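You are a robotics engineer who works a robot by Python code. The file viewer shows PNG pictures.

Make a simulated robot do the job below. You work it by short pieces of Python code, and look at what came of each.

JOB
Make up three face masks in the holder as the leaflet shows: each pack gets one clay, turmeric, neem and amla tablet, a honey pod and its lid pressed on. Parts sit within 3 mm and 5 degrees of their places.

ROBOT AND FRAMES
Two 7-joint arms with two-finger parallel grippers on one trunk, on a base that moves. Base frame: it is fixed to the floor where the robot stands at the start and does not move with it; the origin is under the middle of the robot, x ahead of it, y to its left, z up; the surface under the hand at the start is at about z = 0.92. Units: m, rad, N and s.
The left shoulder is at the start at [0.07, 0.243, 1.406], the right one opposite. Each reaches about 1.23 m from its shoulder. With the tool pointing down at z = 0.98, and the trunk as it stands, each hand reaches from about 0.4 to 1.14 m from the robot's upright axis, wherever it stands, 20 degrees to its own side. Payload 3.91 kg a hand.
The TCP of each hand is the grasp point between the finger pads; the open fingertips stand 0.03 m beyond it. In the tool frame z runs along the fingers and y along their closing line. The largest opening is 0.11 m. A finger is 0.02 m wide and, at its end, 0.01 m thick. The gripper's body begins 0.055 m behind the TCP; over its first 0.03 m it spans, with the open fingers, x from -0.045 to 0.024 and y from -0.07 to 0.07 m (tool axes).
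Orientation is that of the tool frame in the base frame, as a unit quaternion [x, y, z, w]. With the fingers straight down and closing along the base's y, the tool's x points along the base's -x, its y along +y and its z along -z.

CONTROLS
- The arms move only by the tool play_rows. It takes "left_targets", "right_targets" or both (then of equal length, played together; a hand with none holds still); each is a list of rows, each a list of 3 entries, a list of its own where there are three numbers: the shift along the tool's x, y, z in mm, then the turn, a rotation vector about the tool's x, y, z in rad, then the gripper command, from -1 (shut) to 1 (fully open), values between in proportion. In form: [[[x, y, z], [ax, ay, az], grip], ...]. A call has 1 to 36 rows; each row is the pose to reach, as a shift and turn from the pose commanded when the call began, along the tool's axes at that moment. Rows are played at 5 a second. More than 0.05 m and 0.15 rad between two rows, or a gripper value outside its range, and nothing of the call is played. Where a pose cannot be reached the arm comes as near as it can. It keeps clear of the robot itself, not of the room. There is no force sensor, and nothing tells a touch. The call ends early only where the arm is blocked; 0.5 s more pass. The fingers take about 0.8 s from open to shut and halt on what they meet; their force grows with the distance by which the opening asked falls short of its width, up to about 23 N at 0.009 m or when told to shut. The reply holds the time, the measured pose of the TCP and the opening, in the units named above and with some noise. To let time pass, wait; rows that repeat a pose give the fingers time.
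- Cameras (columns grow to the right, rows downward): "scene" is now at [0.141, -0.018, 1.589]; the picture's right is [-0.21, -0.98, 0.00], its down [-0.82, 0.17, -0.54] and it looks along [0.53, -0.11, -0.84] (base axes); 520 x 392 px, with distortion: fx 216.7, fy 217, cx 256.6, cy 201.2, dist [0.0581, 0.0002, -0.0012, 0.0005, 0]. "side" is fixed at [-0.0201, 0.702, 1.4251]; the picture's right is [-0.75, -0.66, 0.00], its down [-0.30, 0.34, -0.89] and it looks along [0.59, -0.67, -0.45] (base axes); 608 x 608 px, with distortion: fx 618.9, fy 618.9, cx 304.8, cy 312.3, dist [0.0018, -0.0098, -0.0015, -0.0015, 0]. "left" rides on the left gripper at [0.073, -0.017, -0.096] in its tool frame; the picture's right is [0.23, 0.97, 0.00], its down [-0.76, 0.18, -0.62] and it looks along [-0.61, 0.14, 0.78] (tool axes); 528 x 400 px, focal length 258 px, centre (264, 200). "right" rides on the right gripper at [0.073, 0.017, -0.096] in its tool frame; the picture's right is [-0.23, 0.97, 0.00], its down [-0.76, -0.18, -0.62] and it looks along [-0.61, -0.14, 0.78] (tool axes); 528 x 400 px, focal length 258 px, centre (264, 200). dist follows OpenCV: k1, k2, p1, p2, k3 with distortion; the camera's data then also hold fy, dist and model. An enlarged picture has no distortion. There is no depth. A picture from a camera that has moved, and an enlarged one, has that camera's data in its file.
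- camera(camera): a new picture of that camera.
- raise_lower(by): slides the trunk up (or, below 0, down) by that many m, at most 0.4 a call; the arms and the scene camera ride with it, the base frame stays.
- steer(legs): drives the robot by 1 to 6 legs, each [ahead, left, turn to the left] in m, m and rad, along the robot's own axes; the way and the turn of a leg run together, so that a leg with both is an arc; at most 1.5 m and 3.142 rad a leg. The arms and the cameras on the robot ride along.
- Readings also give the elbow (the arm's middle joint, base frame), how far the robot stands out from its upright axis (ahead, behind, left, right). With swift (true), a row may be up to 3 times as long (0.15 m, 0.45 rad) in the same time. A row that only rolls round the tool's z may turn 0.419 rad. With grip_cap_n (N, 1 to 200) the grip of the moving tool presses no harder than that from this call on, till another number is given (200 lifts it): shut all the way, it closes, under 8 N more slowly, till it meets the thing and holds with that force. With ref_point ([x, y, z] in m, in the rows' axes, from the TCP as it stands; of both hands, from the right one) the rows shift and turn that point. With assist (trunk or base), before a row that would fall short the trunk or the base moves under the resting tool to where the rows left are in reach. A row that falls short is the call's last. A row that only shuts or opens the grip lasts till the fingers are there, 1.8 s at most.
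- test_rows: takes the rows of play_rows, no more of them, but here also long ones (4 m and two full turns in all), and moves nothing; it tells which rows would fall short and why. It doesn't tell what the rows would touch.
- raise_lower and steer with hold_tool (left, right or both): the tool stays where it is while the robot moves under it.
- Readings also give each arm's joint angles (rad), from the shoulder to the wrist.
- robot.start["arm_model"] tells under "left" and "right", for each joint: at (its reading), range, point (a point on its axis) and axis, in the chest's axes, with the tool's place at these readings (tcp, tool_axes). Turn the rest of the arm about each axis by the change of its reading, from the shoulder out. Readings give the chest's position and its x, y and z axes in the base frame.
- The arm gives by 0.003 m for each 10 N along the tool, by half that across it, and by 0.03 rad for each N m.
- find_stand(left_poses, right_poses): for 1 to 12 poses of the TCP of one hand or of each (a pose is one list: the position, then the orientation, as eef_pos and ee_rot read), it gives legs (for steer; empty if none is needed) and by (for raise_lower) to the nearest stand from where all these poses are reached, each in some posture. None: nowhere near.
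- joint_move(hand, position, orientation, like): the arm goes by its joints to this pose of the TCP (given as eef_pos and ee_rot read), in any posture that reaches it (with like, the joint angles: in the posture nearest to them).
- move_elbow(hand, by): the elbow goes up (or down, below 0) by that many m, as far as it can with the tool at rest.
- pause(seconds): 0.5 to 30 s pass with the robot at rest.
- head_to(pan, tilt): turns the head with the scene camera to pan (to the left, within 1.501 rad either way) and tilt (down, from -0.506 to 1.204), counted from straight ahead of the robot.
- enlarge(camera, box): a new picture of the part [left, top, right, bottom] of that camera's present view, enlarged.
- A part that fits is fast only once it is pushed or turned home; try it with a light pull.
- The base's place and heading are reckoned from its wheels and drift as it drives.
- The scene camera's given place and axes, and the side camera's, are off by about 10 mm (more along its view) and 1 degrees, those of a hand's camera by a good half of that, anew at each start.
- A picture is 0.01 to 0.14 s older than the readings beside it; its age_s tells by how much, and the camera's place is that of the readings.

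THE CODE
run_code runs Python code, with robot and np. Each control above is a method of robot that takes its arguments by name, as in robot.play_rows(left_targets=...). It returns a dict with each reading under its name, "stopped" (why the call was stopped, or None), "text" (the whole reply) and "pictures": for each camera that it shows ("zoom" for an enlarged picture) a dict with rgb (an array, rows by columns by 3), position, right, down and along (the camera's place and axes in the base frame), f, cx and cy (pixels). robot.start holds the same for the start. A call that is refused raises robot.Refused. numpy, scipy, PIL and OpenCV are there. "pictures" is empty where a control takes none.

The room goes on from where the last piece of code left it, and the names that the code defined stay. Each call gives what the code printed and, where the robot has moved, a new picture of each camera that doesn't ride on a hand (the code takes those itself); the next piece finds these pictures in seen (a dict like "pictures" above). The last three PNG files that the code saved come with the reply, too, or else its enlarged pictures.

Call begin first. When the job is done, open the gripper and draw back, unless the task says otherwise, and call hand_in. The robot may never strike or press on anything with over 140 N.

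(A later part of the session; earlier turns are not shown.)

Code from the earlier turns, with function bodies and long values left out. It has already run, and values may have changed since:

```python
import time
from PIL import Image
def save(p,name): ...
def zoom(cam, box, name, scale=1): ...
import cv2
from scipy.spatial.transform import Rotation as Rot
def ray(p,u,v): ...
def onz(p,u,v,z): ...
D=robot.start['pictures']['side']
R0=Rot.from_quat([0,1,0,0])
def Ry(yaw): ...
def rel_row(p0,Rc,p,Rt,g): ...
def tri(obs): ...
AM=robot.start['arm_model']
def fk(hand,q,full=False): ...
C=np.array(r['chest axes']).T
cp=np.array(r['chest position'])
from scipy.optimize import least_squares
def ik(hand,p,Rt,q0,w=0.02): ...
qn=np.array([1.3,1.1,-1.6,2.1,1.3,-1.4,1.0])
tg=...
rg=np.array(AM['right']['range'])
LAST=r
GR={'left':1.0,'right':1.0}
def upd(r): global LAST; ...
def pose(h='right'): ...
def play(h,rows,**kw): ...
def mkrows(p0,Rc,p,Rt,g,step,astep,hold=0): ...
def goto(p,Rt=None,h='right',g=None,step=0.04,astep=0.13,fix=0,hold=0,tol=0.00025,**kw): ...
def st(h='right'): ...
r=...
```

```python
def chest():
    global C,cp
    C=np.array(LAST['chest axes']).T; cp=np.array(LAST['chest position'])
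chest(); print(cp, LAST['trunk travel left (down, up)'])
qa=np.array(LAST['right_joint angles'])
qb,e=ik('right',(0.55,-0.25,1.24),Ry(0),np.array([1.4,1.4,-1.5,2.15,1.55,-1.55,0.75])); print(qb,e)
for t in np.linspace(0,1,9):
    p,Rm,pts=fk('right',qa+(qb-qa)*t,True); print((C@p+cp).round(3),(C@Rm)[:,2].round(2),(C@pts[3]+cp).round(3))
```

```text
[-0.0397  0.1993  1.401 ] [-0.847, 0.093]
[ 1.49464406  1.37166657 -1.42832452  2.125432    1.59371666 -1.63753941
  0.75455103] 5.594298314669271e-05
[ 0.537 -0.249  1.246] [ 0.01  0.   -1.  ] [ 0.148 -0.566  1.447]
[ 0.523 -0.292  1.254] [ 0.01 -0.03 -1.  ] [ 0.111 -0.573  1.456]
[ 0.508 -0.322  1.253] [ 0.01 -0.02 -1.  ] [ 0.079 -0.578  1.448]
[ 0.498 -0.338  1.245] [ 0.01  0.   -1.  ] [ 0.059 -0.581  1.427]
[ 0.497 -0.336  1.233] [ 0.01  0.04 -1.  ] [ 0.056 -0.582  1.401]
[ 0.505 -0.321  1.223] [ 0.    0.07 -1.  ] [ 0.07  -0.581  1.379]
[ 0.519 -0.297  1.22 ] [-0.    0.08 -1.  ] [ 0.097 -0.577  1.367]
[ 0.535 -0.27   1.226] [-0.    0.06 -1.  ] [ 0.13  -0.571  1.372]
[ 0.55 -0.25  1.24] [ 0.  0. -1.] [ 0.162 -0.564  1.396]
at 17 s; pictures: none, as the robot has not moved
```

```python
r=upd(robot.joint_move(hand='right',position=[0.55,-0.25,1.24],orientation=[0,1,0,0],like=[float(x) for x in qb])); print(r['stopped']); st()
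r=upd(robot.raise_lower(by=0.04)); st(); st('left')
def shot(h='right',name=None,scale=2):
    p=robot.camera(camera=h)['pictures'][h]
    if h in('left','right'): p['tcp']=pose(h)
    if name: Image.fromarray(p['rgb']).resize((p['rgb'].shape[1]*scale,p['rgb'].shape[0]*scale),Image.BICUBIC).save(name)
    return p
goto((0.45,-0.16,1.13),Ry(0)); st()
p=shot(name='a.png')
```

```text
None
right [ 0.5511 -0.251   1.2397] rpy [0.11 0.11 0.11] w 0.11 q [1.415, 1.386, -1.335, 2.152, 1.587, -1.653, 0.763] elb [0.1549, -0.5662, 1.3925] out [0.68, 0.27, 0.688, 0.856] t 28.2
right [ 0.55   -0.2497  1.2794] rpy [0.11 0.11 0.11] w 0.11 q [1.447, 1.386, -1.37, 2.152, 1.59, -1.648, 0.763] elb [0.1525, -0.5649, 1.4366] out [0.681, 0.27, 0.687, 0.856] t 29.3
left [0.5759 0.3318 1.2746] rpy [0.11 0.23 0.11] w 0.1099 q [1.534, 0.808, -1.475, 2.155, -1.559, 1.642, -1.796] elb [0.4181, 0.8119, 1.4343] out [0.681, 0.27, 0.687, 0.856] t 29.3
right [ 0.4513 -0.1617  1.1306] rpy [ 0.11 -0.    0.11] w 0.11 q [1.293, 1.377, -1.56, 2.388, 1.337, -1.429, 1.028] elb [0.1565, -0.5638, 1.4035] out [0.68, 0.27, 0.688, 0.85] t 31.4
at 31 s; pictures: scene, side, a.png
```

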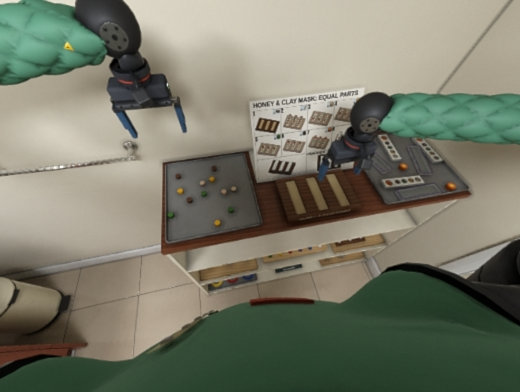

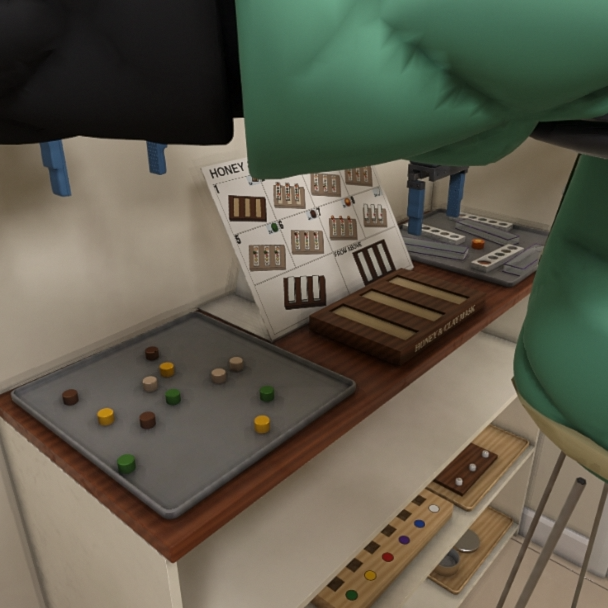

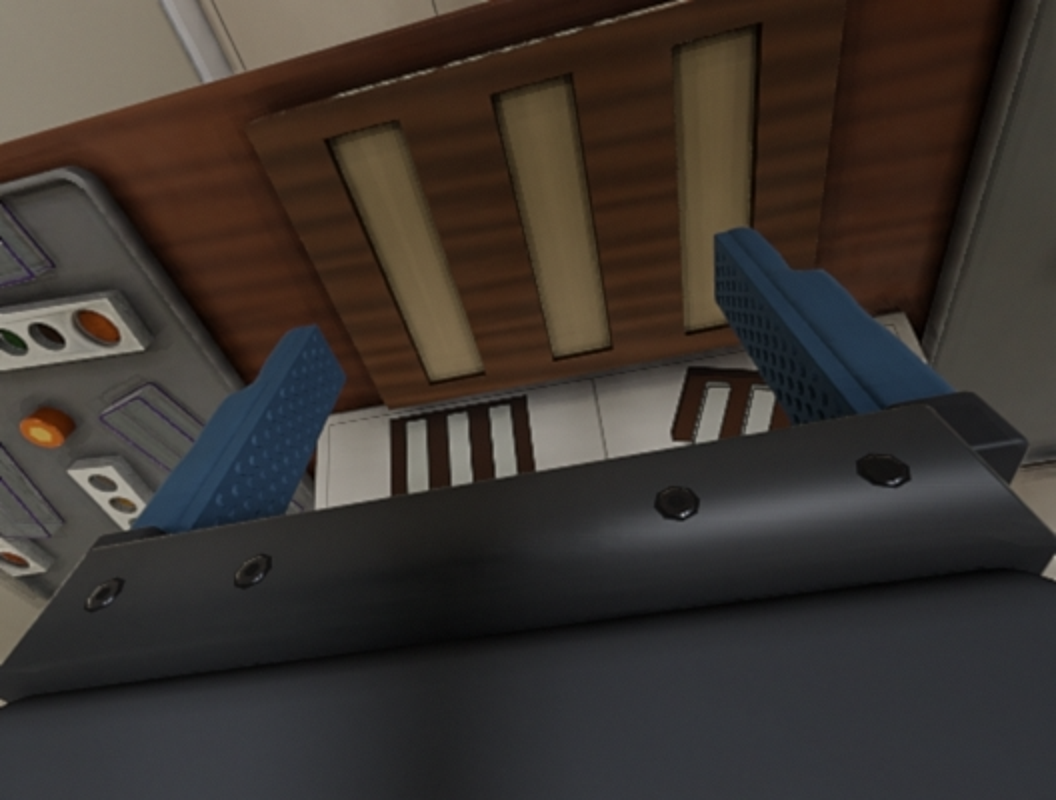

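```python
print({k:v for k,v in p.items() if k!='rgb'})
for box in ([0,0,264,200],[264,0,528,200],[176,0,352,133],[220,50,308,116]):
    t0=time.time(); z=robot.enlarge(camera='right',box=box); q=z['pictures']['zoom']; print(time.time()-t0,z['text'],q['rgb'].shape,{k:v for k,v in q.items() if k!='rgb'})
save(q,'a.png')
```

```text
{'position': array([ 0.3795, -0.1459,  1.2248]), 'right': array([ 2.242e-01,  9.746e-01, -2.000e-04]), 'down': array([ 0.7637, -0.1756,  0.6212]), 'along': array([ 0.6053, -0.1394, -0.7837]), 'f': 258.4, 'cx': 264.0, 'cy': 200.0, 'age_s': 0.105, 'tcp': (array([ 0.4513, -0.1617,  1.1306]), Rotation.from_matrix(array([[-9.999980e-01, -1.999996e-03, -1.999996e-06],
                            [-1.999996e-03,  9.999960e-01,  1.999996e-03],
                            [-1.999996e-06,  1.999996e-03, -9.999980e-01]])))}
1.2098605632781982 2.00 times; it has an f, cx and cy of its own (400, 528, 3) {'position': array([ 0.3795, -0.1459,  1.2248]), 'right': array([ 2.242e-01,  9.746e-01, -2.000e-04]), 'down': array([ 0.7637, -0.1756,  0.6212]), 'along': array([ 0.6053, -0.1394, -0.7837]), 'f': 516.8, 'cx': 528.0, 'cy': 400.0, 'age_s': 0.105}
0.83463454246521 2.00 times; it has an f, cx and cy of its own (400, 528, 3) {'position': array([ 0.3795, -0.1459,  1.2248]), 'right': array([ 2.242e-01,  9.746e-01, -2.000e-04]), 'down': array([ 0.7637, -0.1756,  0.6212]), 'along': array([ 0.6053, -0.1394, -0.7837]), 'f': 516.8, 'cx': 0.0, 'cy': 400.0, 'age_s': 0.105}
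0.7578654289245605 3.00 times; it has an f, cx and cy of its own (400, 528, 3) {'position': array([ 0.3795, -0.1459,  1.2248]), 'right': array([ 2.242e-01,  9.746e-01, -2.000e-04]), 'down': array([ 0.7637, -0.1756,  0.6212]), 'along': array([ 0.6053, -0.1394, -0.7837]), 'f': 775.2, 'cx': 264.0, 'cy': 600.0, 'age_s': 0.105}
0.6549184322357178 6.00 times; it has an f, cx and cy of its own (400, 528, 3) {'position': array([ 0.3795, -0.1459,  1.2248]), 'right': array([ 2.242e-01,  9.746e-01, -2.000e-04]), 'down': array([ 0.7637, -0.1756,  0.6212]), 'along': array([ 0.6053, -0.1394, -0.7837]), 'f': 1550.3, 'cx': 264.0, 'cy': 902.0, 'age_s': 0.105}
at 31 s; pictures: a.png
```

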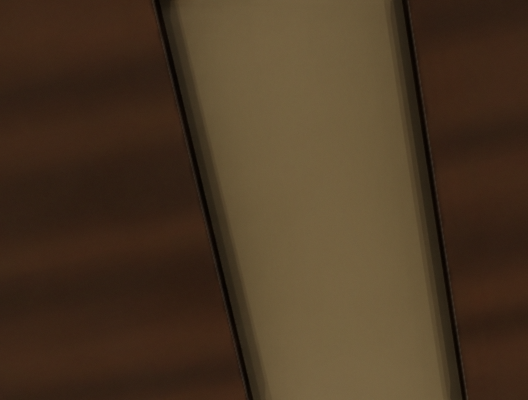

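```python
def test(p,Rt,h='right'):
    p0,Rc=pose(h); t=robot.test_rows(**{h+'_targets':[rel_row(p0,Rc,p,Rt,GR[h])]}); return t['text']
print(test((0.55,0.5,1.55),Ry(0),'left'))
goto((0.55,0.5,1.55),Ry(0),h='left'); st('left'); st()
```

```text
every row is in reach
left [0.5465 0.5023 1.5501] rpy [0.11 0.11 0.11] w 0.1099 q [1.957, 1.058, -1.395, 2.058, -1.147, 1.918, -2.049] elb [0.2884, 0.9003, 1.5591] out [0.659, 0.27, 0.781, 0.849] t 34.8
right [ 0.4509 -0.1609  1.1302] rpy [0.11 0.11 0.11] w 0.11 q [1.288, 1.375, -1.557, 2.384, 1.337, -1.429, 1.025] elb [0.1548, -0.5617, 1.4007] out [0.659, 0.27, 0.781, 0.849] t 34.8
at 35 s; pictures: scene, side
```

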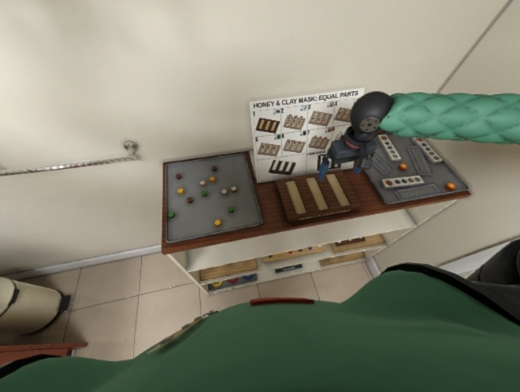

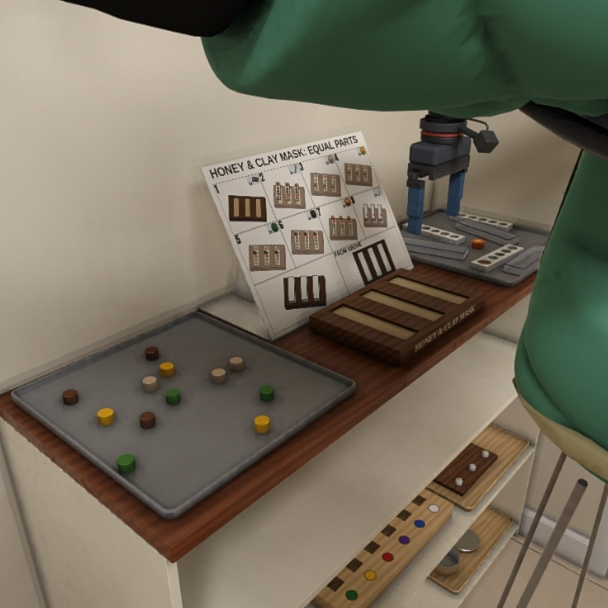

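```python
import pickle
def hires(h='right',k=2,tiles=None,name=None,settle=True):
    if settle: upd(robot.pause(seconds=0.5))
    W,H=528,400; tw,th=W/k,H/k
    img=np.zeros((H*k,W*k,3),np.uint8); P=None
    for j in range(k):
        for i in range(k):
            if tiles is not None and (i,j) not in tiles: continue
            q=robot.enlarge(camera=h,box=[i*tw,j*th,(i+1)*tw,(j+1)*th])['pictures']['zoom']
            img[j*H:(j+1)*H,i*W:(i+1)*W]=q['rgb']; P=q
            assert abs(q['cx']-(264*k-i*W))<0.6 and abs(q['cy']-(200*k-j*H))<0.6,(q['cx'],q['cy'])
    P=dict(P); P.update(rgb=img,cx=264*k-0.5,cy=200*k-0.5,f=258.39*k,tcp=pose(h),w=LAST[h+'_width'],hand=h)
    if name: Image.fromarray(img).save(name)
    return P
TAB0={}
for n,uv in dict(b1=(152,350),b2=(70,393),b3=(147,416),y1=(167,366),y2=(106,412),y3=(262,420),c1=(150,380),c2=(219,372),c3=(236,360),g1=(173,393),g2=(267,390),g3=(126,460)).items():
    TAB0[n]=onz(D,*uv,0.935); print(n,TAB0[n].round(3))
def Rr(yaw,pitch=0,roll=0): return Rot.from_euler('z',yaw)*Rot.from_euler('y',pitch)*Rot.from_euler('x',roll)*R0
goto((0.47,0.1,1.14),Ry(0))
CAL=[]
for pp,Rt in [((0.56,0.28,1.12),Rr(0)),((0.60,0.33,1.05),Rr(0)),((0.58,0.22,1.08),Rr(1.3)),((0.60,0.34,1.08),Rr(-1.2))]:
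    r=goto(pp,Rt); st(); CAL.append(hires(name='c%d.png'%len(CAL)))
```

```text
b1 [0.715 0.233 0.935]
b2 [0.702 0.38  0.935]
b3 [0.577 0.341 0.935]
y1 [0.659 0.246 0.935]
y2 [0.626 0.372 0.935]
y3 [0.458 0.247 0.935]
c1 [0.646 0.286 0.935]
c2 [0.588 0.206 0.935]
c3 [0.594 0.166 0.935]
g1 [0.595 0.285 0.935]
g2 [0.502 0.193 0.935]
g3 [0.523 0.41  0.935]
right [0.5618 0.2774 1.1168] rpy [ 0.11  0.12 -0.46] w 0.11 q [1.307, 0.421, -1.541, 1.991, 1.312, -1.592, 1.571] elb [0.5122, -0.2284, 1.3113] out [0.681, 0.27, 0.786, 0.498] t 39.6
right [0.5983 0.331  1.0504] rpy [-0.11  0.34 -0.  ] w 0.11 q [1.255, 0.309, -1.588, 1.805, 1.248, -1.531, 1.504] elb [0.5175, -0.166, 1.2806] out [0.702, 0.27, 0.787, 0.435] t 41.7
right [0.5789 0.22   1.0819] rpy [ 4.000e-02 -3.200e-01  7.472e+01] w 0.11 q [1.388, 0.515, -1.689, 1.998, 1.325, -1.44, 0.206] elb [0.5034, -0.2737, 1.348] out [0.7, 0.27, 0.785, 0.553] t 45.5
right [0.5994 0.3412 1.0794] rpy [ 3.000e-02  1.600e-01 -6.872e+01] w 0.11 q [1.189, 0.288, -1.459, 1.808, 1.206, -1.644, 2.684] elb [0.5142, -0.155, 1.2483] out [0.72, 0.27, 0.786, 0.427] t 51.6
at 52 s; pictures: scene, side, c1.png, c2.png, c3.png
```

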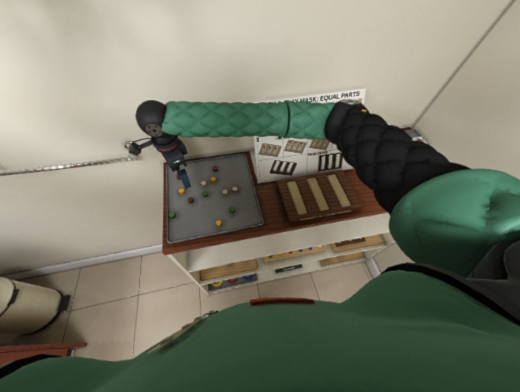

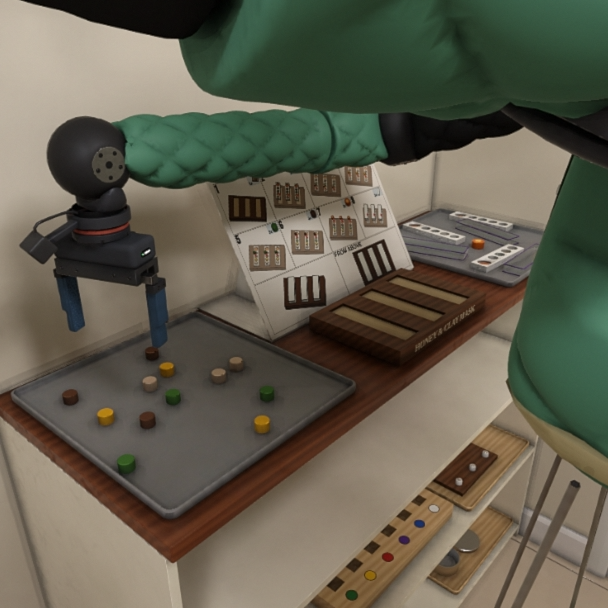

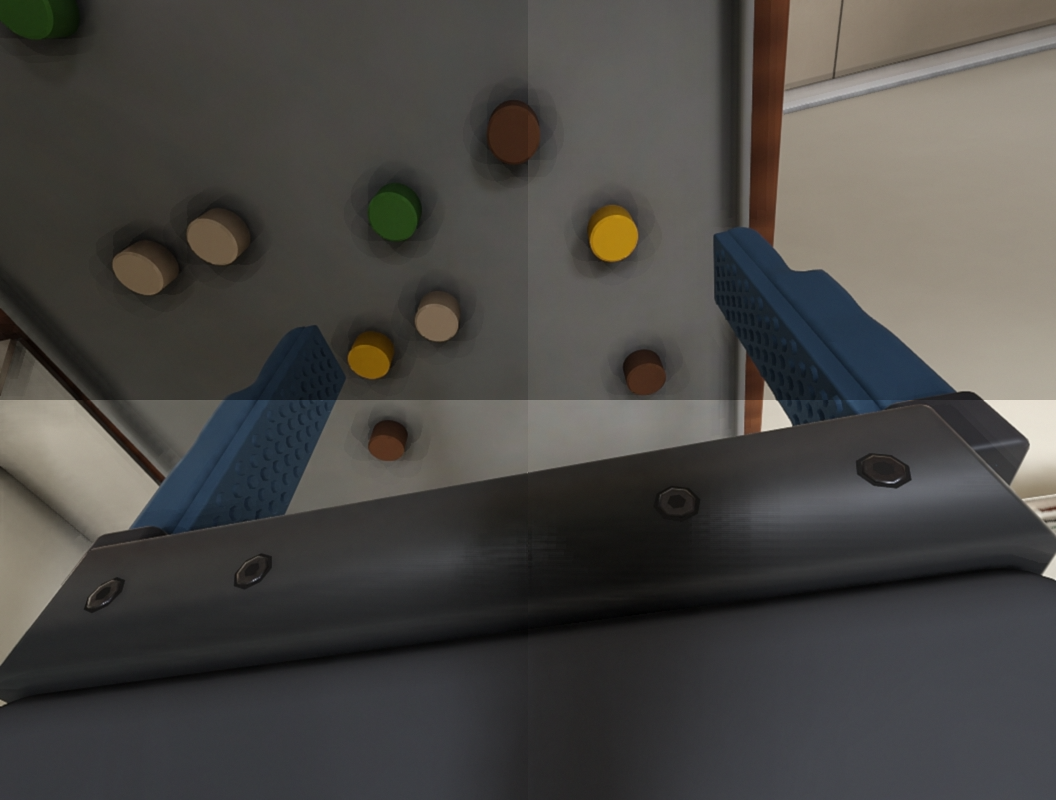

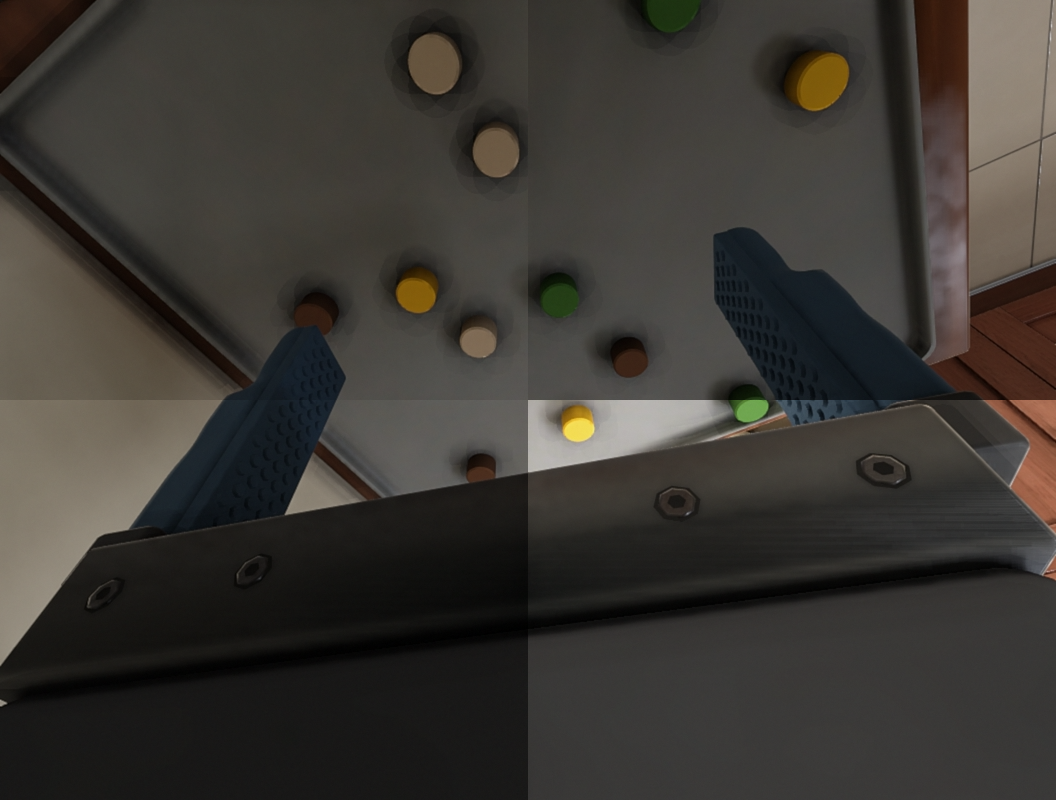

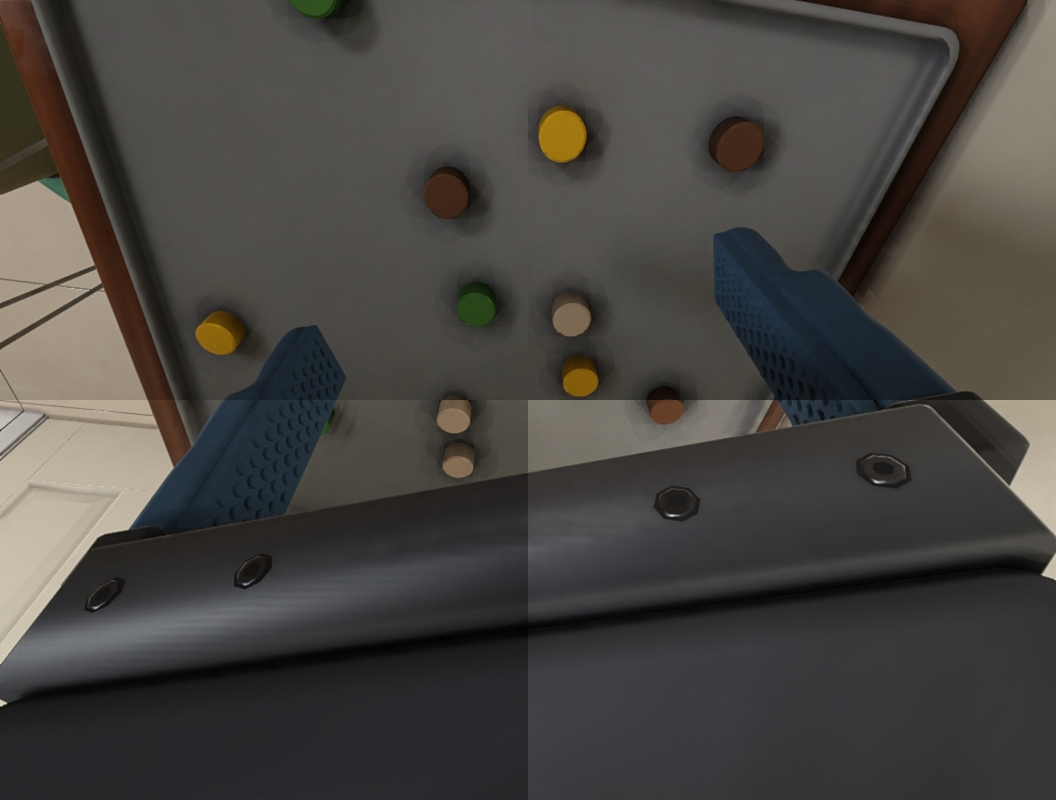

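```python
for pp,Rt in [((0.58,0.33,1.08),Rr(-0.6,0.35)),((0.62,0.29,1.07),Rr(0,0.5)),((0.52,0.28,1.06),Rr(0,-0.3)),((0.57,0.33,1.07),Rr(0,0,-0.35)),((0.57,0.22,1.07),Rr(0.2,0,0.3)),((0.59,0.27,1.0),Rr(0)),((0.53,0.2,1.02),Rr(0.7)),((0.5,0.3,1.12),Rr(0))]:
    t=test(pp,Rt)
    if 'every' not in t: print(pp,t); continue
    r=goto(pp,Rt); st(); CAL.append(hires(name='c%d.png'%len(CAL)))
```

```text
right [0.5815 0.3307 1.0805] rpy [ -0.18  19.6  -34.51] w 0.11 q [1.129, 0.349, -1.382, 1.787, 1.48, -1.541, 1.99] elb [0.4917, -0.1883, 1.2256] out [0.747, 0.27, 0.786, 0.466] t 54.0
right [0.6178 0.2904 1.0714] rpy [ 0.25 28.71  0.06] w 0.11 q [1.161, 0.321, -1.405, 1.602, 1.658, -1.752, 1.293] elb [0.5032, -0.1731, 1.2379] out [0.828, 0.27, 0.786, 0.457] t 56.3
right [0.5195 0.281  1.0589] rpy [ -0.12 -17.25   0.02] w 0.11 q [1.201, 0.41, -1.627, 2.124, 0.871, -1.623, 1.714] elb [0.4954, -0.2198, 1.2552] out [0.659, 0.27, 0.786, 0.494] t 59.0
right [0.5711 0.3289 1.0682] rpy [-19.81  -0.09   0.13] w 0.11 q [1.339, 0.199, -1.681, 1.78, 1.314, -1.81, 1.607] elb [0.5415, -0.1095, 1.3146] out [0.703, 0.27, 0.787, 0.375] t 61.0
right [0.5708 0.219  1.0705] rpy [17.06 -0.5  11.07] w 0.11 q [1.189, 0.621, -1.501, 2.03, 1.318, -1.286, 1.189] elb [0.4487, -0.3233, 1.271] out [0.684, 0.27, 0.785, 0.604] t 63.3
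right [0.5901 0.2711 1.    ] rpy [0.   0.23 0.8 ] w 0.11 q [1.201, 0.414, -1.62, 1.855, 1.185, -1.475, 1.457] elb [0.4947, -0.2208, 1.2559] out [0.69, 0.27, 0.786, 0.495] t 65.0
right [0.5317 0.1996 1.0214] rpy [ 1.100e-01 -4.000e-02  4.013e+01] w 0.11 q [1.269, 0.559, -1.707, 2.061, 1.196, -1.435, 0.846] elb [0.4766, -0.2952, 1.297] out [0.659, 0.27, 0.785, 0.576] t 67.4
right [0.4977 0.3    1.118 ] rpy [-0.34  0.12  0.46] w 0.11 q [1.297, 0.375, -1.562, 2.086, 1.299, -1.62, 1.698] elb [0.5139, -0.1999, 1.3006] out [0.661, 0.27, 0.786, 0.471] t 69.8
at 70 s; pictures: scene, side, c9.png, c10.png, c11.png
```

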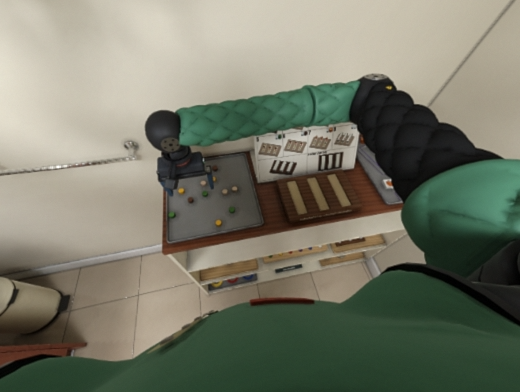

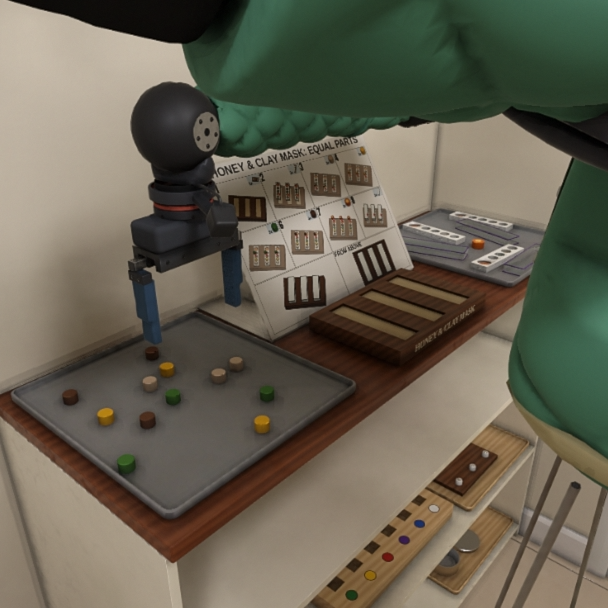

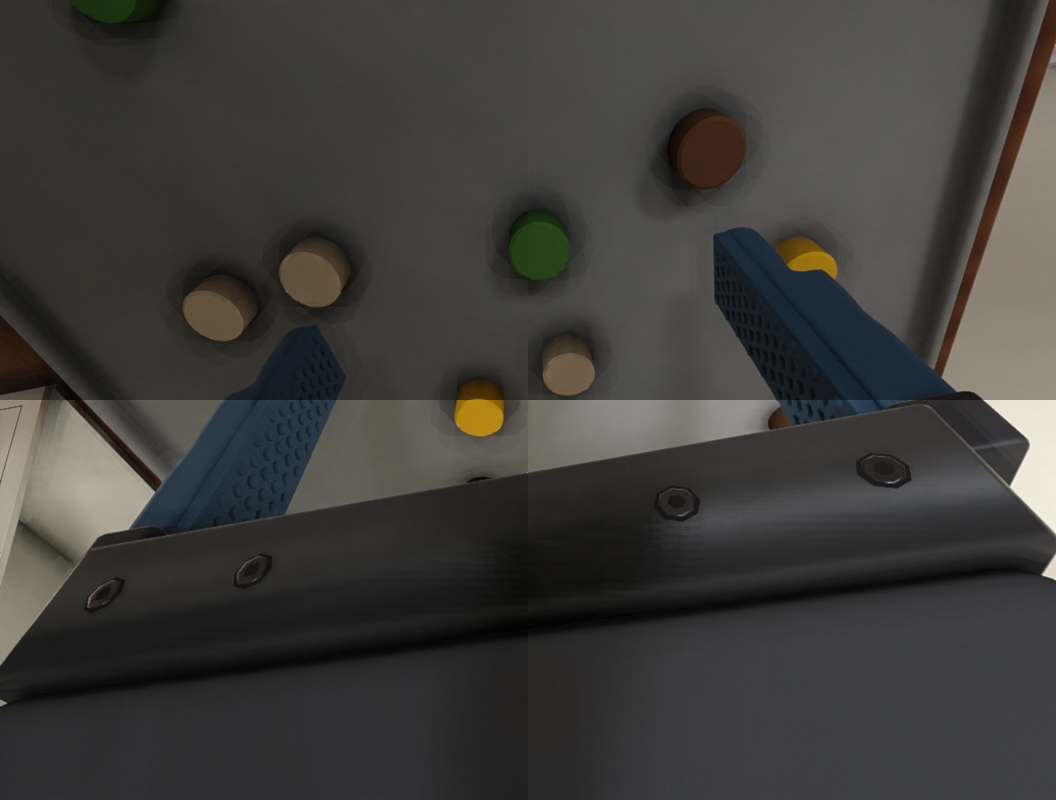

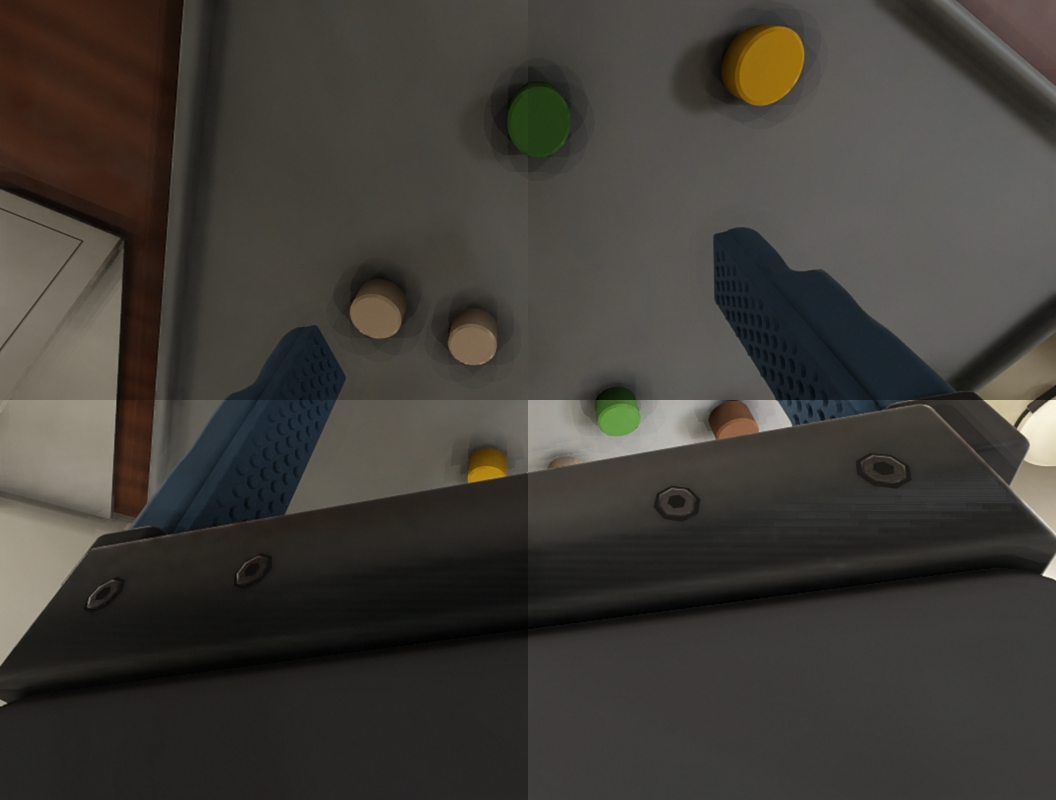

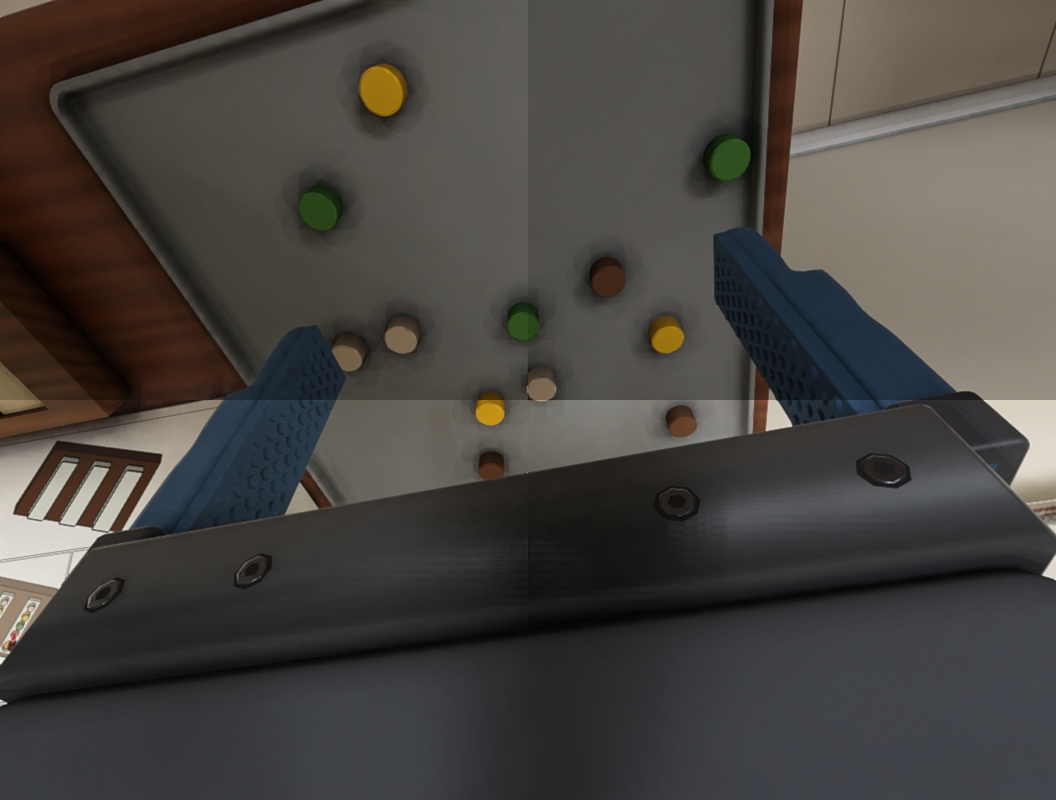

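```python
CC={'right':np.zeros(7),'left':np.zeros(7)}
def cam(P,cc=None):
    if cc is None: cc=CC[P['hand']] if 'hand' in P else np.zeros(7)
    M=np.c_[P['right'],P['down'],P['along']]; U,_,Vt=np.linalg.svd(M); M=U@Vt
    o=np.array(P['position'])+M@cc[:3]; M=M@Rot.from_rotvec(cc[3:6]).as_matrix()
    if 'dv' in P: o=o+P['dv'][:3]; M=Rot.from_rotvec(P['dv'][3:]).as_matrix()@M
    return o,M,P['f']*(1+cc[6])
def proj(P,X,cc=None):
    o,M,f=cam(P,cc); Y=(np.atleast_2d(X)-o)@M
    return np.c_[P['cx']+f*Y[:,0]/Y[:,2],P['cy']+f*Y[:,1]/Y[:,2]]
def rays(P,uv,cc=None):
    o,M,f=cam(P,cc); uv=np.atleast_2d(uv).astype(float)
    d=np.c_[(uv[:,0]-P['cx'])/f,(uv[:,1]-P['cy'])/f,np.ones(len(uv))]@M.T
    return o,d
def bp(P,uv,z,cc=None):
    o,d=rays(P,uv,cc); return o+d*((z-o[2])/d[:,2])[:,None]
def blobs(P,minA=300,maxA=40000):
    im=cv2.GaussianBlur(P['rgb'].astype(np.float32),(0,0),0.8)
    R_,G_,B_=im[...,0],im[...,1],im[...,2]
    sat=(np.maximum(R_,G_)-B_)/(np.maximum(R_,G_)+6)
    m=(sat>0.22).astype(np.uint8)
    m=cv2.morphologyEx(m,cv2.MORPH_OPEN,np.ones((3,3),np.uint8))
    cs,_=cv2.findContours(m,cv2.RETR_EXTERNAL,cv2.CHAIN_APPROX_NONE); out=[]
    blue=cv2.dilate(((B_>R_*1.25+3)).astype(np.uint8),np.ones((11,11),np.uint8))
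    for c in cs:
        A=cv2.contourArea(c)
        if not(minA<A<maxA): continue
        if A/cv2.contourArea(cv2.convexHull(c))<0.93: continue
        c=c[:,0,:]
        if c.min()<3 or c[:,0].max()>m.shape[1]-4 or c[:,1].max()>m.shape[0]-4: continue
        if blue[c[:,1],c[:,0]].any(): continue
        k=m.shape[1]/1056
        if (c[:,1]>(545-0.1705*(c[:,0]/k-95)-6)*k).any(): continue
        out.append(c.astype(float))
    return out
OBS=[]
names=list(TAB0)
for i,P in enumerate(CAL):
    got=[]
    for c in blobs(P):
        X=bp(P,c.mean(0),0.93)[0]
        d=[np.linalg.norm(X[:2]-TAB0[n][:2]) for n in names]; j=int(np.argmin(d))
        if d[j]<0.025: OBS.append((i,j,c[::3])); got.append((names[j],(X-TAB0[names[j]])[:2].round(3).tolist()))
    print(i,len(got),got[:3])
def silres(P,c,xy,z0,z1,r,cc=None):
    A=bp(P,c,z0,cc)[:,:2]; B=bp(P,c,z1,cc)[:,:2]; d=B-A
    t=np.clip(((xy-A)*d).sum(1)/((d*d).sum(1)+1e-14),0,1)
    return np.linalg.norm(A+d*t[:,None]-xy,axis=1)-r
def f(x):
    cc=np.r_[x[:6],0]; z0,z1,r=x[6:9]; T=x[9:].reshape(-1,2)
    return np.concatenate([silres(CAL[i],c,T[j],z0,z1,r,cc)*1000/np.sqrt(len(c)/20) for i,j,c in OBS])
x0=np.r_[np.zeros(6),0.923,0.938,0.01,np.array([TAB0[n][:2] for n in names]).ravel()]
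s=least_squares(f,x0,loss='soft_l1',f_scale=0.3,x_scale=0.001)
print(s.x[:9].round(5),np.sqrt(np.mean(s.fun**2))); print(s.x[9:].reshape(-1,2).round(4))
x=s.x; cc=np.r_[x[:6],0]; T=x[9:].reshape(-1,2)
for i in range(len(CAL)):
    e=[]
    for ii,j,c in OBS:
        if ii==i:
            q=least_squares(lambda t:silres(CAL[i],c,t,*x[6:9],cc)*1000,T[j],x_scale=0.001); e.append((q.x-T[j])*1000)
    print(i,np.mean(e,0).round(2),np.std(e,0).round(2))
```

```text
0 8 [('b1', [-0.012, -0.009]), ('y1', [-0.012, -0.009]), ('c1', [-0.012, -0.009])]
1 9 [('b1', [-0.011, -0.008]), ('b2', [-0.013, -0.01]), ('y1', [-0.011, -0.007])]
2 9 [('y2', [-0.006, -0.012]), ('g3', [-0.002, -0.013]), ('b3', [-0.005, -0.012])]
3 9 [('c2', [-0.014, -0.0]), ('b1', [-0.014, -0.001]), ('y1', [-0.014, -0.001])]
4 7 [('c2', [-0.014, -0.003]), ('c1', [-0.014, -0.005]), ('g1', [-0.013, -0.005])]
5 6 [('y1', [-0.011, -0.009]), ('c1', [-0.012, -0.009]), ('c2', [-0.012, -0.008])]
6 9 [('b1', [-0.012, -0.009]), ('b2', [-0.015, -0.011]), ('y1', [-0.013, -0.008])]
7 9 [('b1', [-0.013, -0.009]), ('b2', [-0.015, -0.011]), ('y1', [-0.013, -0.009])]
8 9 [('b1', [-0.012, -0.01]), ('b2', [-0.014, -0.014]), ('y1', [-0.012, -0.009])]
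9 6 [('y1', [-0.012, -0.009]), ('c1', [-0.012, -0.009]), ('c3', [-0.013, -0.006])]
10 5 [('g1', [-0.011, -0.012]), ('c2', [-0.011, -0.009]), ('c3', [-0.012, -0.008])]
11 9 [('b2', [-0.015, -0.012]), ('y1', [-0.013, -0.01]), ('c1', [-0.013, -0.01])]
[ 2.1700e-03  4.5000e-03 -4.8400e-03 -1.7000e-04  9.5200e-03  5.9900e-03
  9.2446e-01  9.3724e-01  1.0410e-02] 0.5099636147221744
[[0.7092 0.2271]
 [0.6948 0.3756]
 [0.569  0.3365]
 [0.652  0.2413]
 [0.6173 0.3684]
 [0.4482 0.243 ]
 [0.639  0.2813]
 [0.5798 0.2019]
 [0.5849 0.1622]
 [0.5872 0.2804]
 [0.4932 0.1882]
 [0.5161 0.4059]]
0 [0.07 0.46] [0.06 0.18]
1 [0.33 0.24] [0.09 0.21]
2 [-0.   -0.34] [0.21 0.21]
3 [-0.58  0.11] [0.18 0.36]
4 [0.14 0.29] [0.19 0.31]
5 [ 0.17 -0.46] [0.16 0.12]
6 [0.64 0.4 ] [0.41 0.25]
7 [-1.67  0.65] [0.46 0.29]
8 [0.13 0.07] [0.16 0.14]
9 [ 0.65 -0.79] [0.33 0.18]
10 [-0.56  0.04] [0.18 0.11]
11 [ 0.32 -0.9 ] [0.23 0.14]
at 70 s; pictures: none, as the robot has not moved
```

```python
np.set_printoptions(suppress=True,linewidth=160)
for P in CAL:
    p,Rc=P['tcp']; o,M,_=cam(P,np.zeros(7))
    print((Rc.inv().apply(o-p)*1000).round(2), np.degrees((Rc.inv()*Rot.from_matrix(M)).as_euler('xyz')).round(2), P['age_s'])
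nv=len(CAL)
def f2(x,sp=0.0005,sr=0.002):
    cc=x[:7]; z0,z1,r=x[7:10]; T=x[10:34].reshape(-1,2); V=x[34:].reshape(-1,6)
    Ps=[dict(P,dv=V[i]) for i,P in enumerate(CAL)]
    return np.r_[np.concatenate([silres(Ps[i],c,T[j],z0,z1,r,cc)*1000/np.sqrt(len(c)/20)/0.2 for i,j,c in OBS]),(V[:,:3]/sp).ravel(),(V[:,3:]/sr).ravel()]
x0=np.r_[s.x[:6],0,s.x[6:],np.zeros(6*nv)]
s2=least_squares(f2,x0,loss='soft_l1',f_scale=2,x_scale=0.001,max_nfev=20)
print(s2.x[:10].round(5),np.sqrt(np.mean(s2.fun[:-6*nv]**2))*0.2); print((s2.x[34:].reshape(-1,6)*1000).round(2))
```

```text
[ 72.44  18.02 -94.96] [-38.44  -0.03 103.18] 0.12
[ 71.56  16.91 -93.51] [-38.67   0.08 103.09] 0.109
[ 72.02  16.54 -94.63] [-38.58   0.02 103.11] 0.102
[ 73.36  17.74 -94.79] [-38.63   0.13 103.19] 0.117
[ 70.9   17.59 -94.12] [-38.36   0.05 103.22] 0.107
[ 70.29  16.03 -94.53] [-38.58   0.05 103.08] 0.113
[ 71.84  16.54 -93.86] [-38.58   0.02 103.08] 0.119
[ 72.04  15.64 -93.71] [-38.47   0.08 103.15] 0.108
[ 69.98  16.36 -94.45] [-38.48  -0.03 103.13] 0.113
[ 71.6   16.27 -94.34] [-38.62   0.08 103.11] 0.118
[ 72.44  16.57 -93.32] [-38.52  -0.08 103.13] 0.101
[ 72.57  14.71 -94.44] [-38.49   0.08 103.05] 0.113
[ 0.00618 -0.01951  0.18644  0.00374  0.00441  0.01369  0.00323  0.94611  0.94945  0.00273] 0.08679771909481608
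[[ -6.42   6.68 -30.     1.71   0.8    0.36]
 [-33.   -32.89  19.65  -0.62   0.59  -0.24]
 [  9.64   0.4   -4.4    0.18  -1.8   -0.51]
 [  0.27  -2.59  -2.78   1.     1.01  -0.53]
 [ 17.53 -26.16   7.7   -1.23  -0.8    0.38]
 [  0.62  -2.75  14.96  -1.37   0.23  -0.45]
 [  0.19   3.82  -4.59   1.07   2.    -0.32]
 [-12.25  -0.58  -0.81   0.63   0.41  -0.96]
 [ -8.39  15.46   0.88   1.75  -1.28   1.29]
 [-27.42  10.91  55.64   0.12   0.52   4.36]
 [ 23.83  33.17  41.3    1.4   -1.03  -0.6 ]
 [ 41.73  -8.25 -30.5   -0.66  -1.32  -0.9 ]]
at 70 s; pictures: none, as the robot has not moved
```

```python
def silpx(P,c,xy,z0,z1,r,cc=None):
    o,M,f_=cam(P,cc); dist=(np.r_[xy,z1]-o)@M[:,2]
    return silres(P,c,xy,z0,z1,r,cc)*f_/dist
MP=np.mean([P['tcp'][1].inv().apply(P['position']-P['tcp'][0]) for P in CAL],0)
MR=Rot.from_matrix([P['tcp'][1].inv().as_matrix()@cam(P,np.zeros(7))[1] for P in CAL]).mean()
print(MP,MR.as_quat())
def fromtcp(P,usepos=True,userot=False):
    Q=dict(P); p,Rc=P['tcp']
    Rm=Rot.from_matrix(cam(P,np.zeros(7))[1]); 
    if userot: Rm=Rc*MR
    else: Rc=Rm*MR.inv()
    M=Rm.as_matrix(); Q.update(right=M[:,0],down=M[:,1],along=M[:,2])
    if usepos: Q['position']=p+Rc.apply(MP)
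    return Q
for mode in ['cam','tcppos','tcpboth']:
    Ps=[P if mode=='cam' else fromtcp(P,True,mode=='tcpboth') for P in CAL]
    def f(x):
        cc=np.r_[x[:6],0]; z0,z1,r=x[6:9]; T=x[9:].reshape(-1,2)
        return np.concatenate([silpx(Ps[i],c,T[j],z0,z1,r,cc)/np.sqrt(len(c)/20) for i,j,c in OBS])
    s1=least_squares(f,s.x,loss='soft_l1',f_scale=0.7,x_scale=0.001,max_nfev=15)
    print(mode,s1.x[:9].round(5),np.sqrt(np.mean(s1.fun**2)))
    x=s1.x; cc=np.r_[x[:6],0]; T=x[9:].reshape(-1,2); E=[]
    for i in range(len(CAL)):
        e=[]
        for ii,j,c in OBS:
            if ii==i:
                q=least_squares(lambda t:silres(Ps[i],c,t,*x[6:9],cc)*1000,T[j],x_scale=0.001); e.append((q.x-T[j])*1000)
        E.append(np.mean(e,0))
    print(np.round(E,2).T)
```

```text
[ 0.07175418  0.01657795 -0.09422191] [ 0.20535438  0.2582904  -0.73949331 -0.58674125]
cam [ 0.00268  0.00409 -0.0055  -0.00192  0.00758  0.00665  0.92441  0.93724  0.01042] 0.9950895588720012
[[ 0.1   0.17  0.04 -0.6   0.14  0.16  0.65 -1.67  0.13  0.53 -0.48  0.49]
 [ 0.46  0.23 -0.33  0.1   0.16 -0.49  0.43  0.68  0.12 -0.6   0.12 -1.08]]
tcppos [ 0.00301  0.00456 -0.00484  0.00031  0.00621  0.00769  0.92538  0.93839  0.01035] 1.1654416781035204
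[[ 0.87  0.31  0.36 -0.62 -0.34 -0.81  0.47 -1.   -1.29  0.44  0.14  0.89]
 [-0.77  0.13 -1.01 -0.71 -0.12 -0.09  0.45  2.   -0.31 -0.2   0.26  0.61]]
tcpboth [ 0.00279  0.00473 -0.00346  0.00214  0.00697  0.00653  0.92526  0.93809  0.01032] 1.1244078453420587
[[ 1.34  0.23  0.31 -0.83 -0.08 -1.07  0.42 -0.67 -1.04  0.48 -0.03  0.8 ]
 [-0.73  0.18 -1.16 -0.39 -0.2  -0.14  0.36  1.6  -0.18 -0.34  0.3   0.37]]
at 70 s; pictures: none, as the robot has not moved
```

```python
def zshot(box,h='right',name=None,scale=1):
    q=dict(robot.enlarge(camera=h,box=list(box))['pictures']['zoom']); q['cx']-=0.5; q['cy']-=0.5
    if h in('left','right'): q.update(tcp=pose(h),w=LAST[h+'_width'],hand=h)
    if name:
        im=Image.fromarray(q['rgb']); im.resize((int(im.width*scale),int(im.height*scale)),Image.BICUBIC).save(name)
    return q
def blobs2(P):
    im=cv2.GaussianBlur(P['rgb'].astype(np.float32),(0,0),0.8)
    R_,G_,B_=im[...,0],im[...,1],im[...,2]
    sat=(np.maximum(R_,G_)-B_)/(np.maximum(R_,G_)+6)
    m=cv2.morphologyEx((sat>0.22).astype(np.uint8),cv2.MORPH_OPEN,np.ones((3,3),np.uint8))
    cs,_=cv2.findContours(m,cv2.RETR_EXTERNAL,cv2.CHAIN_APPROX_NONE); out=[]
    blue=cv2.dilate(((B_>R_*1.25+3)).astype(np.uint8),np.ones((11,11),np.uint8))
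    for c in cs:
        A=cv2.contourArea(c)
        if not(300<A<150000) or A/cv2.contourArea(cv2.convexHull(c))<0.93: continue
        c=c[:,0,:]
        if c.min()<3 or c[:,0].max()>m.shape[1]-4 or c[:,1].max()>m.shape[0]-4 or blue[c[:,1],c[:,0]].any(): continue
        out.append(c.astype(float))
    return out
CC['right']=np.array([0.0028,0.0043,-0.005,-0.0005,0.0072,0.0068,0])
TT=s.x[9:].reshape(-1,2); ZB,ZT,RT=0.9246,0.9375,0.0104
def truepose(P):
    ob=[]
    for c in blobs2(P):
        X=bp(P,c.mean(0),0.931)[0]; d=np.linalg.norm(TT-X[:2],axis=1); j=d.argmin()
        if d[j]<0.008: ob.append((j,c[::2]))
    def f(v):
        Q=dict(P,dv=v); return np.r_[np.concatenate([silpx(Q,c,TT[j],ZB,ZT,RT) for j,c in ob]),v[3:]/0.003]
    q=least_squares(f,np.zeros(6),x_scale=0.001,loss='soft_l1')
    o,M,_=cam(dict(P,dv=q.x)); o0,M0,_=cam(P); on,Mn,_=cam(P,np.zeros(7))
    Rc=Rot.from_matrix(Mn)*MR.inv(); tc=on-Rc.apply(MP)
    return o+M@M0.T@(tc-o0),tc,q.x[3:],len(ob)
goto((0.60,0.275,1.0),Ry(0))
cum=np.zeros(3); log=[]
for d in [(0,0,0),(0,0,0),(0,0,0),(1,0,0),(1,0,0),(-1,0,0),(-1,0,0),(0,1,0),(0,1,0),(0,-1,0),(0,-1,0),(5,0,0),(-5,0,0),(0,0,5),(0,0,-5),(0,0,-40),(0,0,40),(0,0,0)]:
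    play('right',[[list(map(float,d)),[0,0,0],1.0]]*3); cum+=np.array(d)*[-1,1,-1]
    P=zshot([132,40,396,240]); tp,tc,rv,n=truepose(P)
    o=np.array([600,275,1000])+cum
    print(d,'tcp',(pose()[0]*1000-o).round(1),'cam',(tc*1000-o).round(1),'true',(tp*1000-o).round(2),(rv*1000).round(1),n,LAST['t'])
```

```text
(0, 0, 0) tcp [-1.6  0.5 -0.9] cam [-1.6  1.4 -0.6] true [0.21 0.43 0.43] [ 2.9 12.4 -2.2] 3 72.7
(0, 0, 0) tcp [-1.7  0.6 -0.9] cam [-1.6  1.5 -0.6] true [0.05 0.68 0.47] [ 2.2 11.8 -2.1] 3 73.4
(0, 0, 0) tcp [-1.7  0.6 -0.9] cam [-1.7  1.5 -0.6] true [0.03 0.67 0.64] [ 2.4 13.6 -1.8] 3 74.1
(1, 0, 0) tcp [-0.7  0.6 -0.8] cam [-0.7  1.5 -0.5] true [0.94 0.63 0.67] [ 3.  12.1 -1.9] 3 74.8
(1, 0, 0) tcp [-1.1  0.1 -1.3] cam [-0.7  0.3  0.7] true [ 0.59  0.01 -0.09] [ 1.4 11.8 -0.3] 3 75.5
(-1, 0, 0) tcp [ 0.1  0.7 -1.7] cam [ 0.4  0.2 -2.2] true [ 1.73  0.77 -0.05] [ 2.5 15.7 -0.5] 3 76.2
(-1, 0, 0) tcp [-1.   0.7 -0.6] cam [0.2 1.  0.2] true [1.54 0.6  0.33] [ 2.3 14.2 -1.2] 3 76.9
(0, 1, 0) tcp [-0.1  1.   0.1] cam [1.5 0.6 0.1] true [1.67 1.01 1.03] [ 2.8 14.2  0.2] 3 77.6
(0, 1, 0) tcp [ 0.  -0.2  0.1] cam [ 1.5 -0.6  0.1] true [ 1.78 -0.07  1.18] [ 1.2 16.6 -0.1] 3 78.3
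(0, -1, 0) tcp [ 2.2  0.3 -1.7] cam [1.8 0.3 0.8] true [ 2.55 -0.25  1.38] [ 1.1 13.6 -2.3] 3 79.2
(0, -1, 0) tcp [0.  0.2 0.3] cam [1.4 0.3 0.7] true [ 2.41 -0.03  1.72] [ 2.7 17.5 -0.8] 3 79.8
(5, 0, 0) tcp [ 1.  -0.2  1.1] cam [0.9 0.7 2. ] true [2.44 0.17 1.84] [ 0.8 13.7 -1. ] 3 80.5
(-5, 0, 0) tcp [0.4 0.1 2.4] cam [2.5 0.4 0.7] true [ 2.84 -0.31  1.32] [ 2.3 13.8 -2.4] 3 81.2
(0, 0, 5) tcp [1.9 0.8 0.6] cam [2.1 0.5 0.9] true [2.76 0.04 2.15] [ 1.6 14.  -1.5] 3 81.9
(0, 0, -5) tcp [ 1.8 -0.3  1.1] cam [0.8 0.2 0.4] true [2.61 0.11 1.75] [ 1.2 12.8 -1.8] 3 82.6
(0, 0, -40) tcp [ 2.1  0.8 -0.2] cam [ 1.6 -0.1  0.9] true [ 2.73 -0.08  0.26] [5.7 0.  2.3] 5 83.6
(0, 0, 40) tcp [-0.1  0.3 -0.2] cam [0.9 0.1 0.7] true [ 2.53 -0.02  0.83] [ 1.4 14.9 -0.9] 3 84.4
(0, 0, 0) tcp [ 0.   0.4 -0.2] cam [1.  0.2 0.7] true [2.59 0.29 1.09] [ 2.2 15.  -0.4] 3 85.1
at 85 s; pictures: scene, side, 167_zoom.png, 169_zoom.png, 171_zoom.png
```

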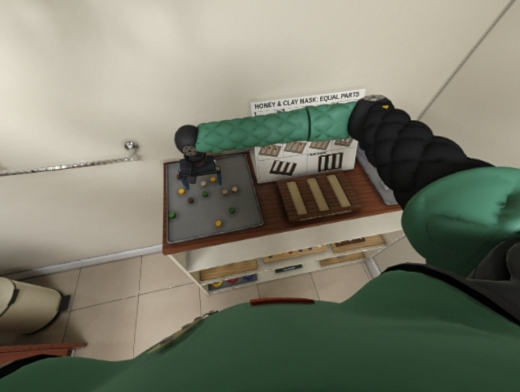

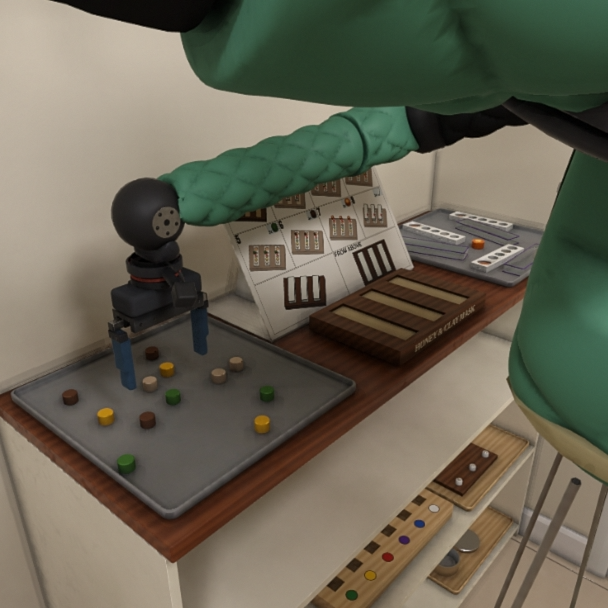

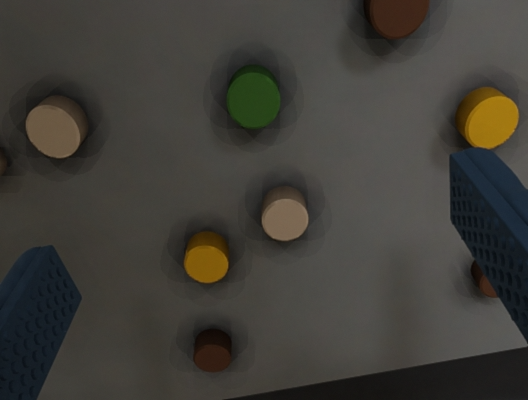

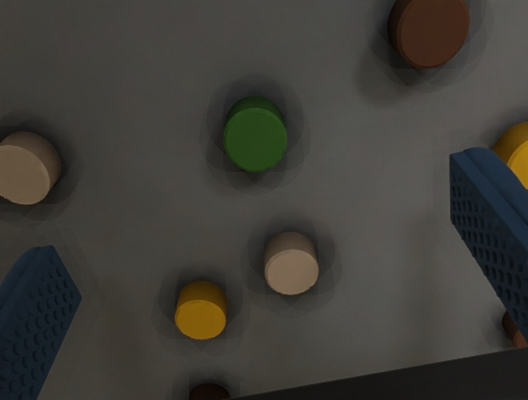

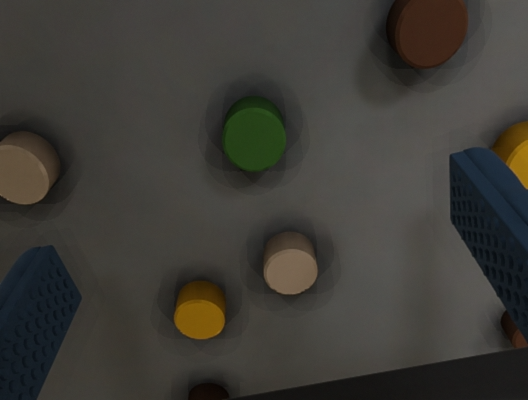

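```python
goto((0.5,0.2,1.12),Ry(0)); goto((0.47,-0.3,1.13),Ry(0)); goto((0.53,-0.54,1.13),Ry(0)); st()
RV=[hires(name='r0.png')]
goto((0.68,-0.56,1.10),Ry(0)); st()
RV.append(hires(name='r1.png'))
goto((0.51,-0.52,1.05),Ry(1.2)); st()
RV.append(hires(name='r2.png'))
```

```text
right [ 0.5283 -0.5408  1.133 ] rpy [0.   0.   0.11] w 0.11 q [1.164, 1.611, -1.401, 1.772, 1.534, -1.33, 0.168] elb [0.0331, -0.58, 1.4458] out [0.659, 0.27, 0.781, 0.856] t 93.6
right [ 0.6832 -0.5591  1.0996] rpy [0.   0.11 0.11] w 0.11 q [1.227, 1.319, -1.421, 1.391, 1.517, -1.368, 0.07] elb [0.1844, -0.5535, 1.3958] out [0.779, 0.27, 0.781, 0.844] t 95.7
right [ 0.5085 -0.5202  1.0483] rpy [-0.25  0.03 68.4 ] w 0.11 q [1.056, 1.592, -1.457, 1.794, 1.482, -1.169, -0.97] elb [0.0453, -0.5819, 1.4378] out [0.659, 0.27, 0.781, 0.857] t 99.0
at 99 s; pictures: scene, side, r0.png, r1.png, r2.png
```

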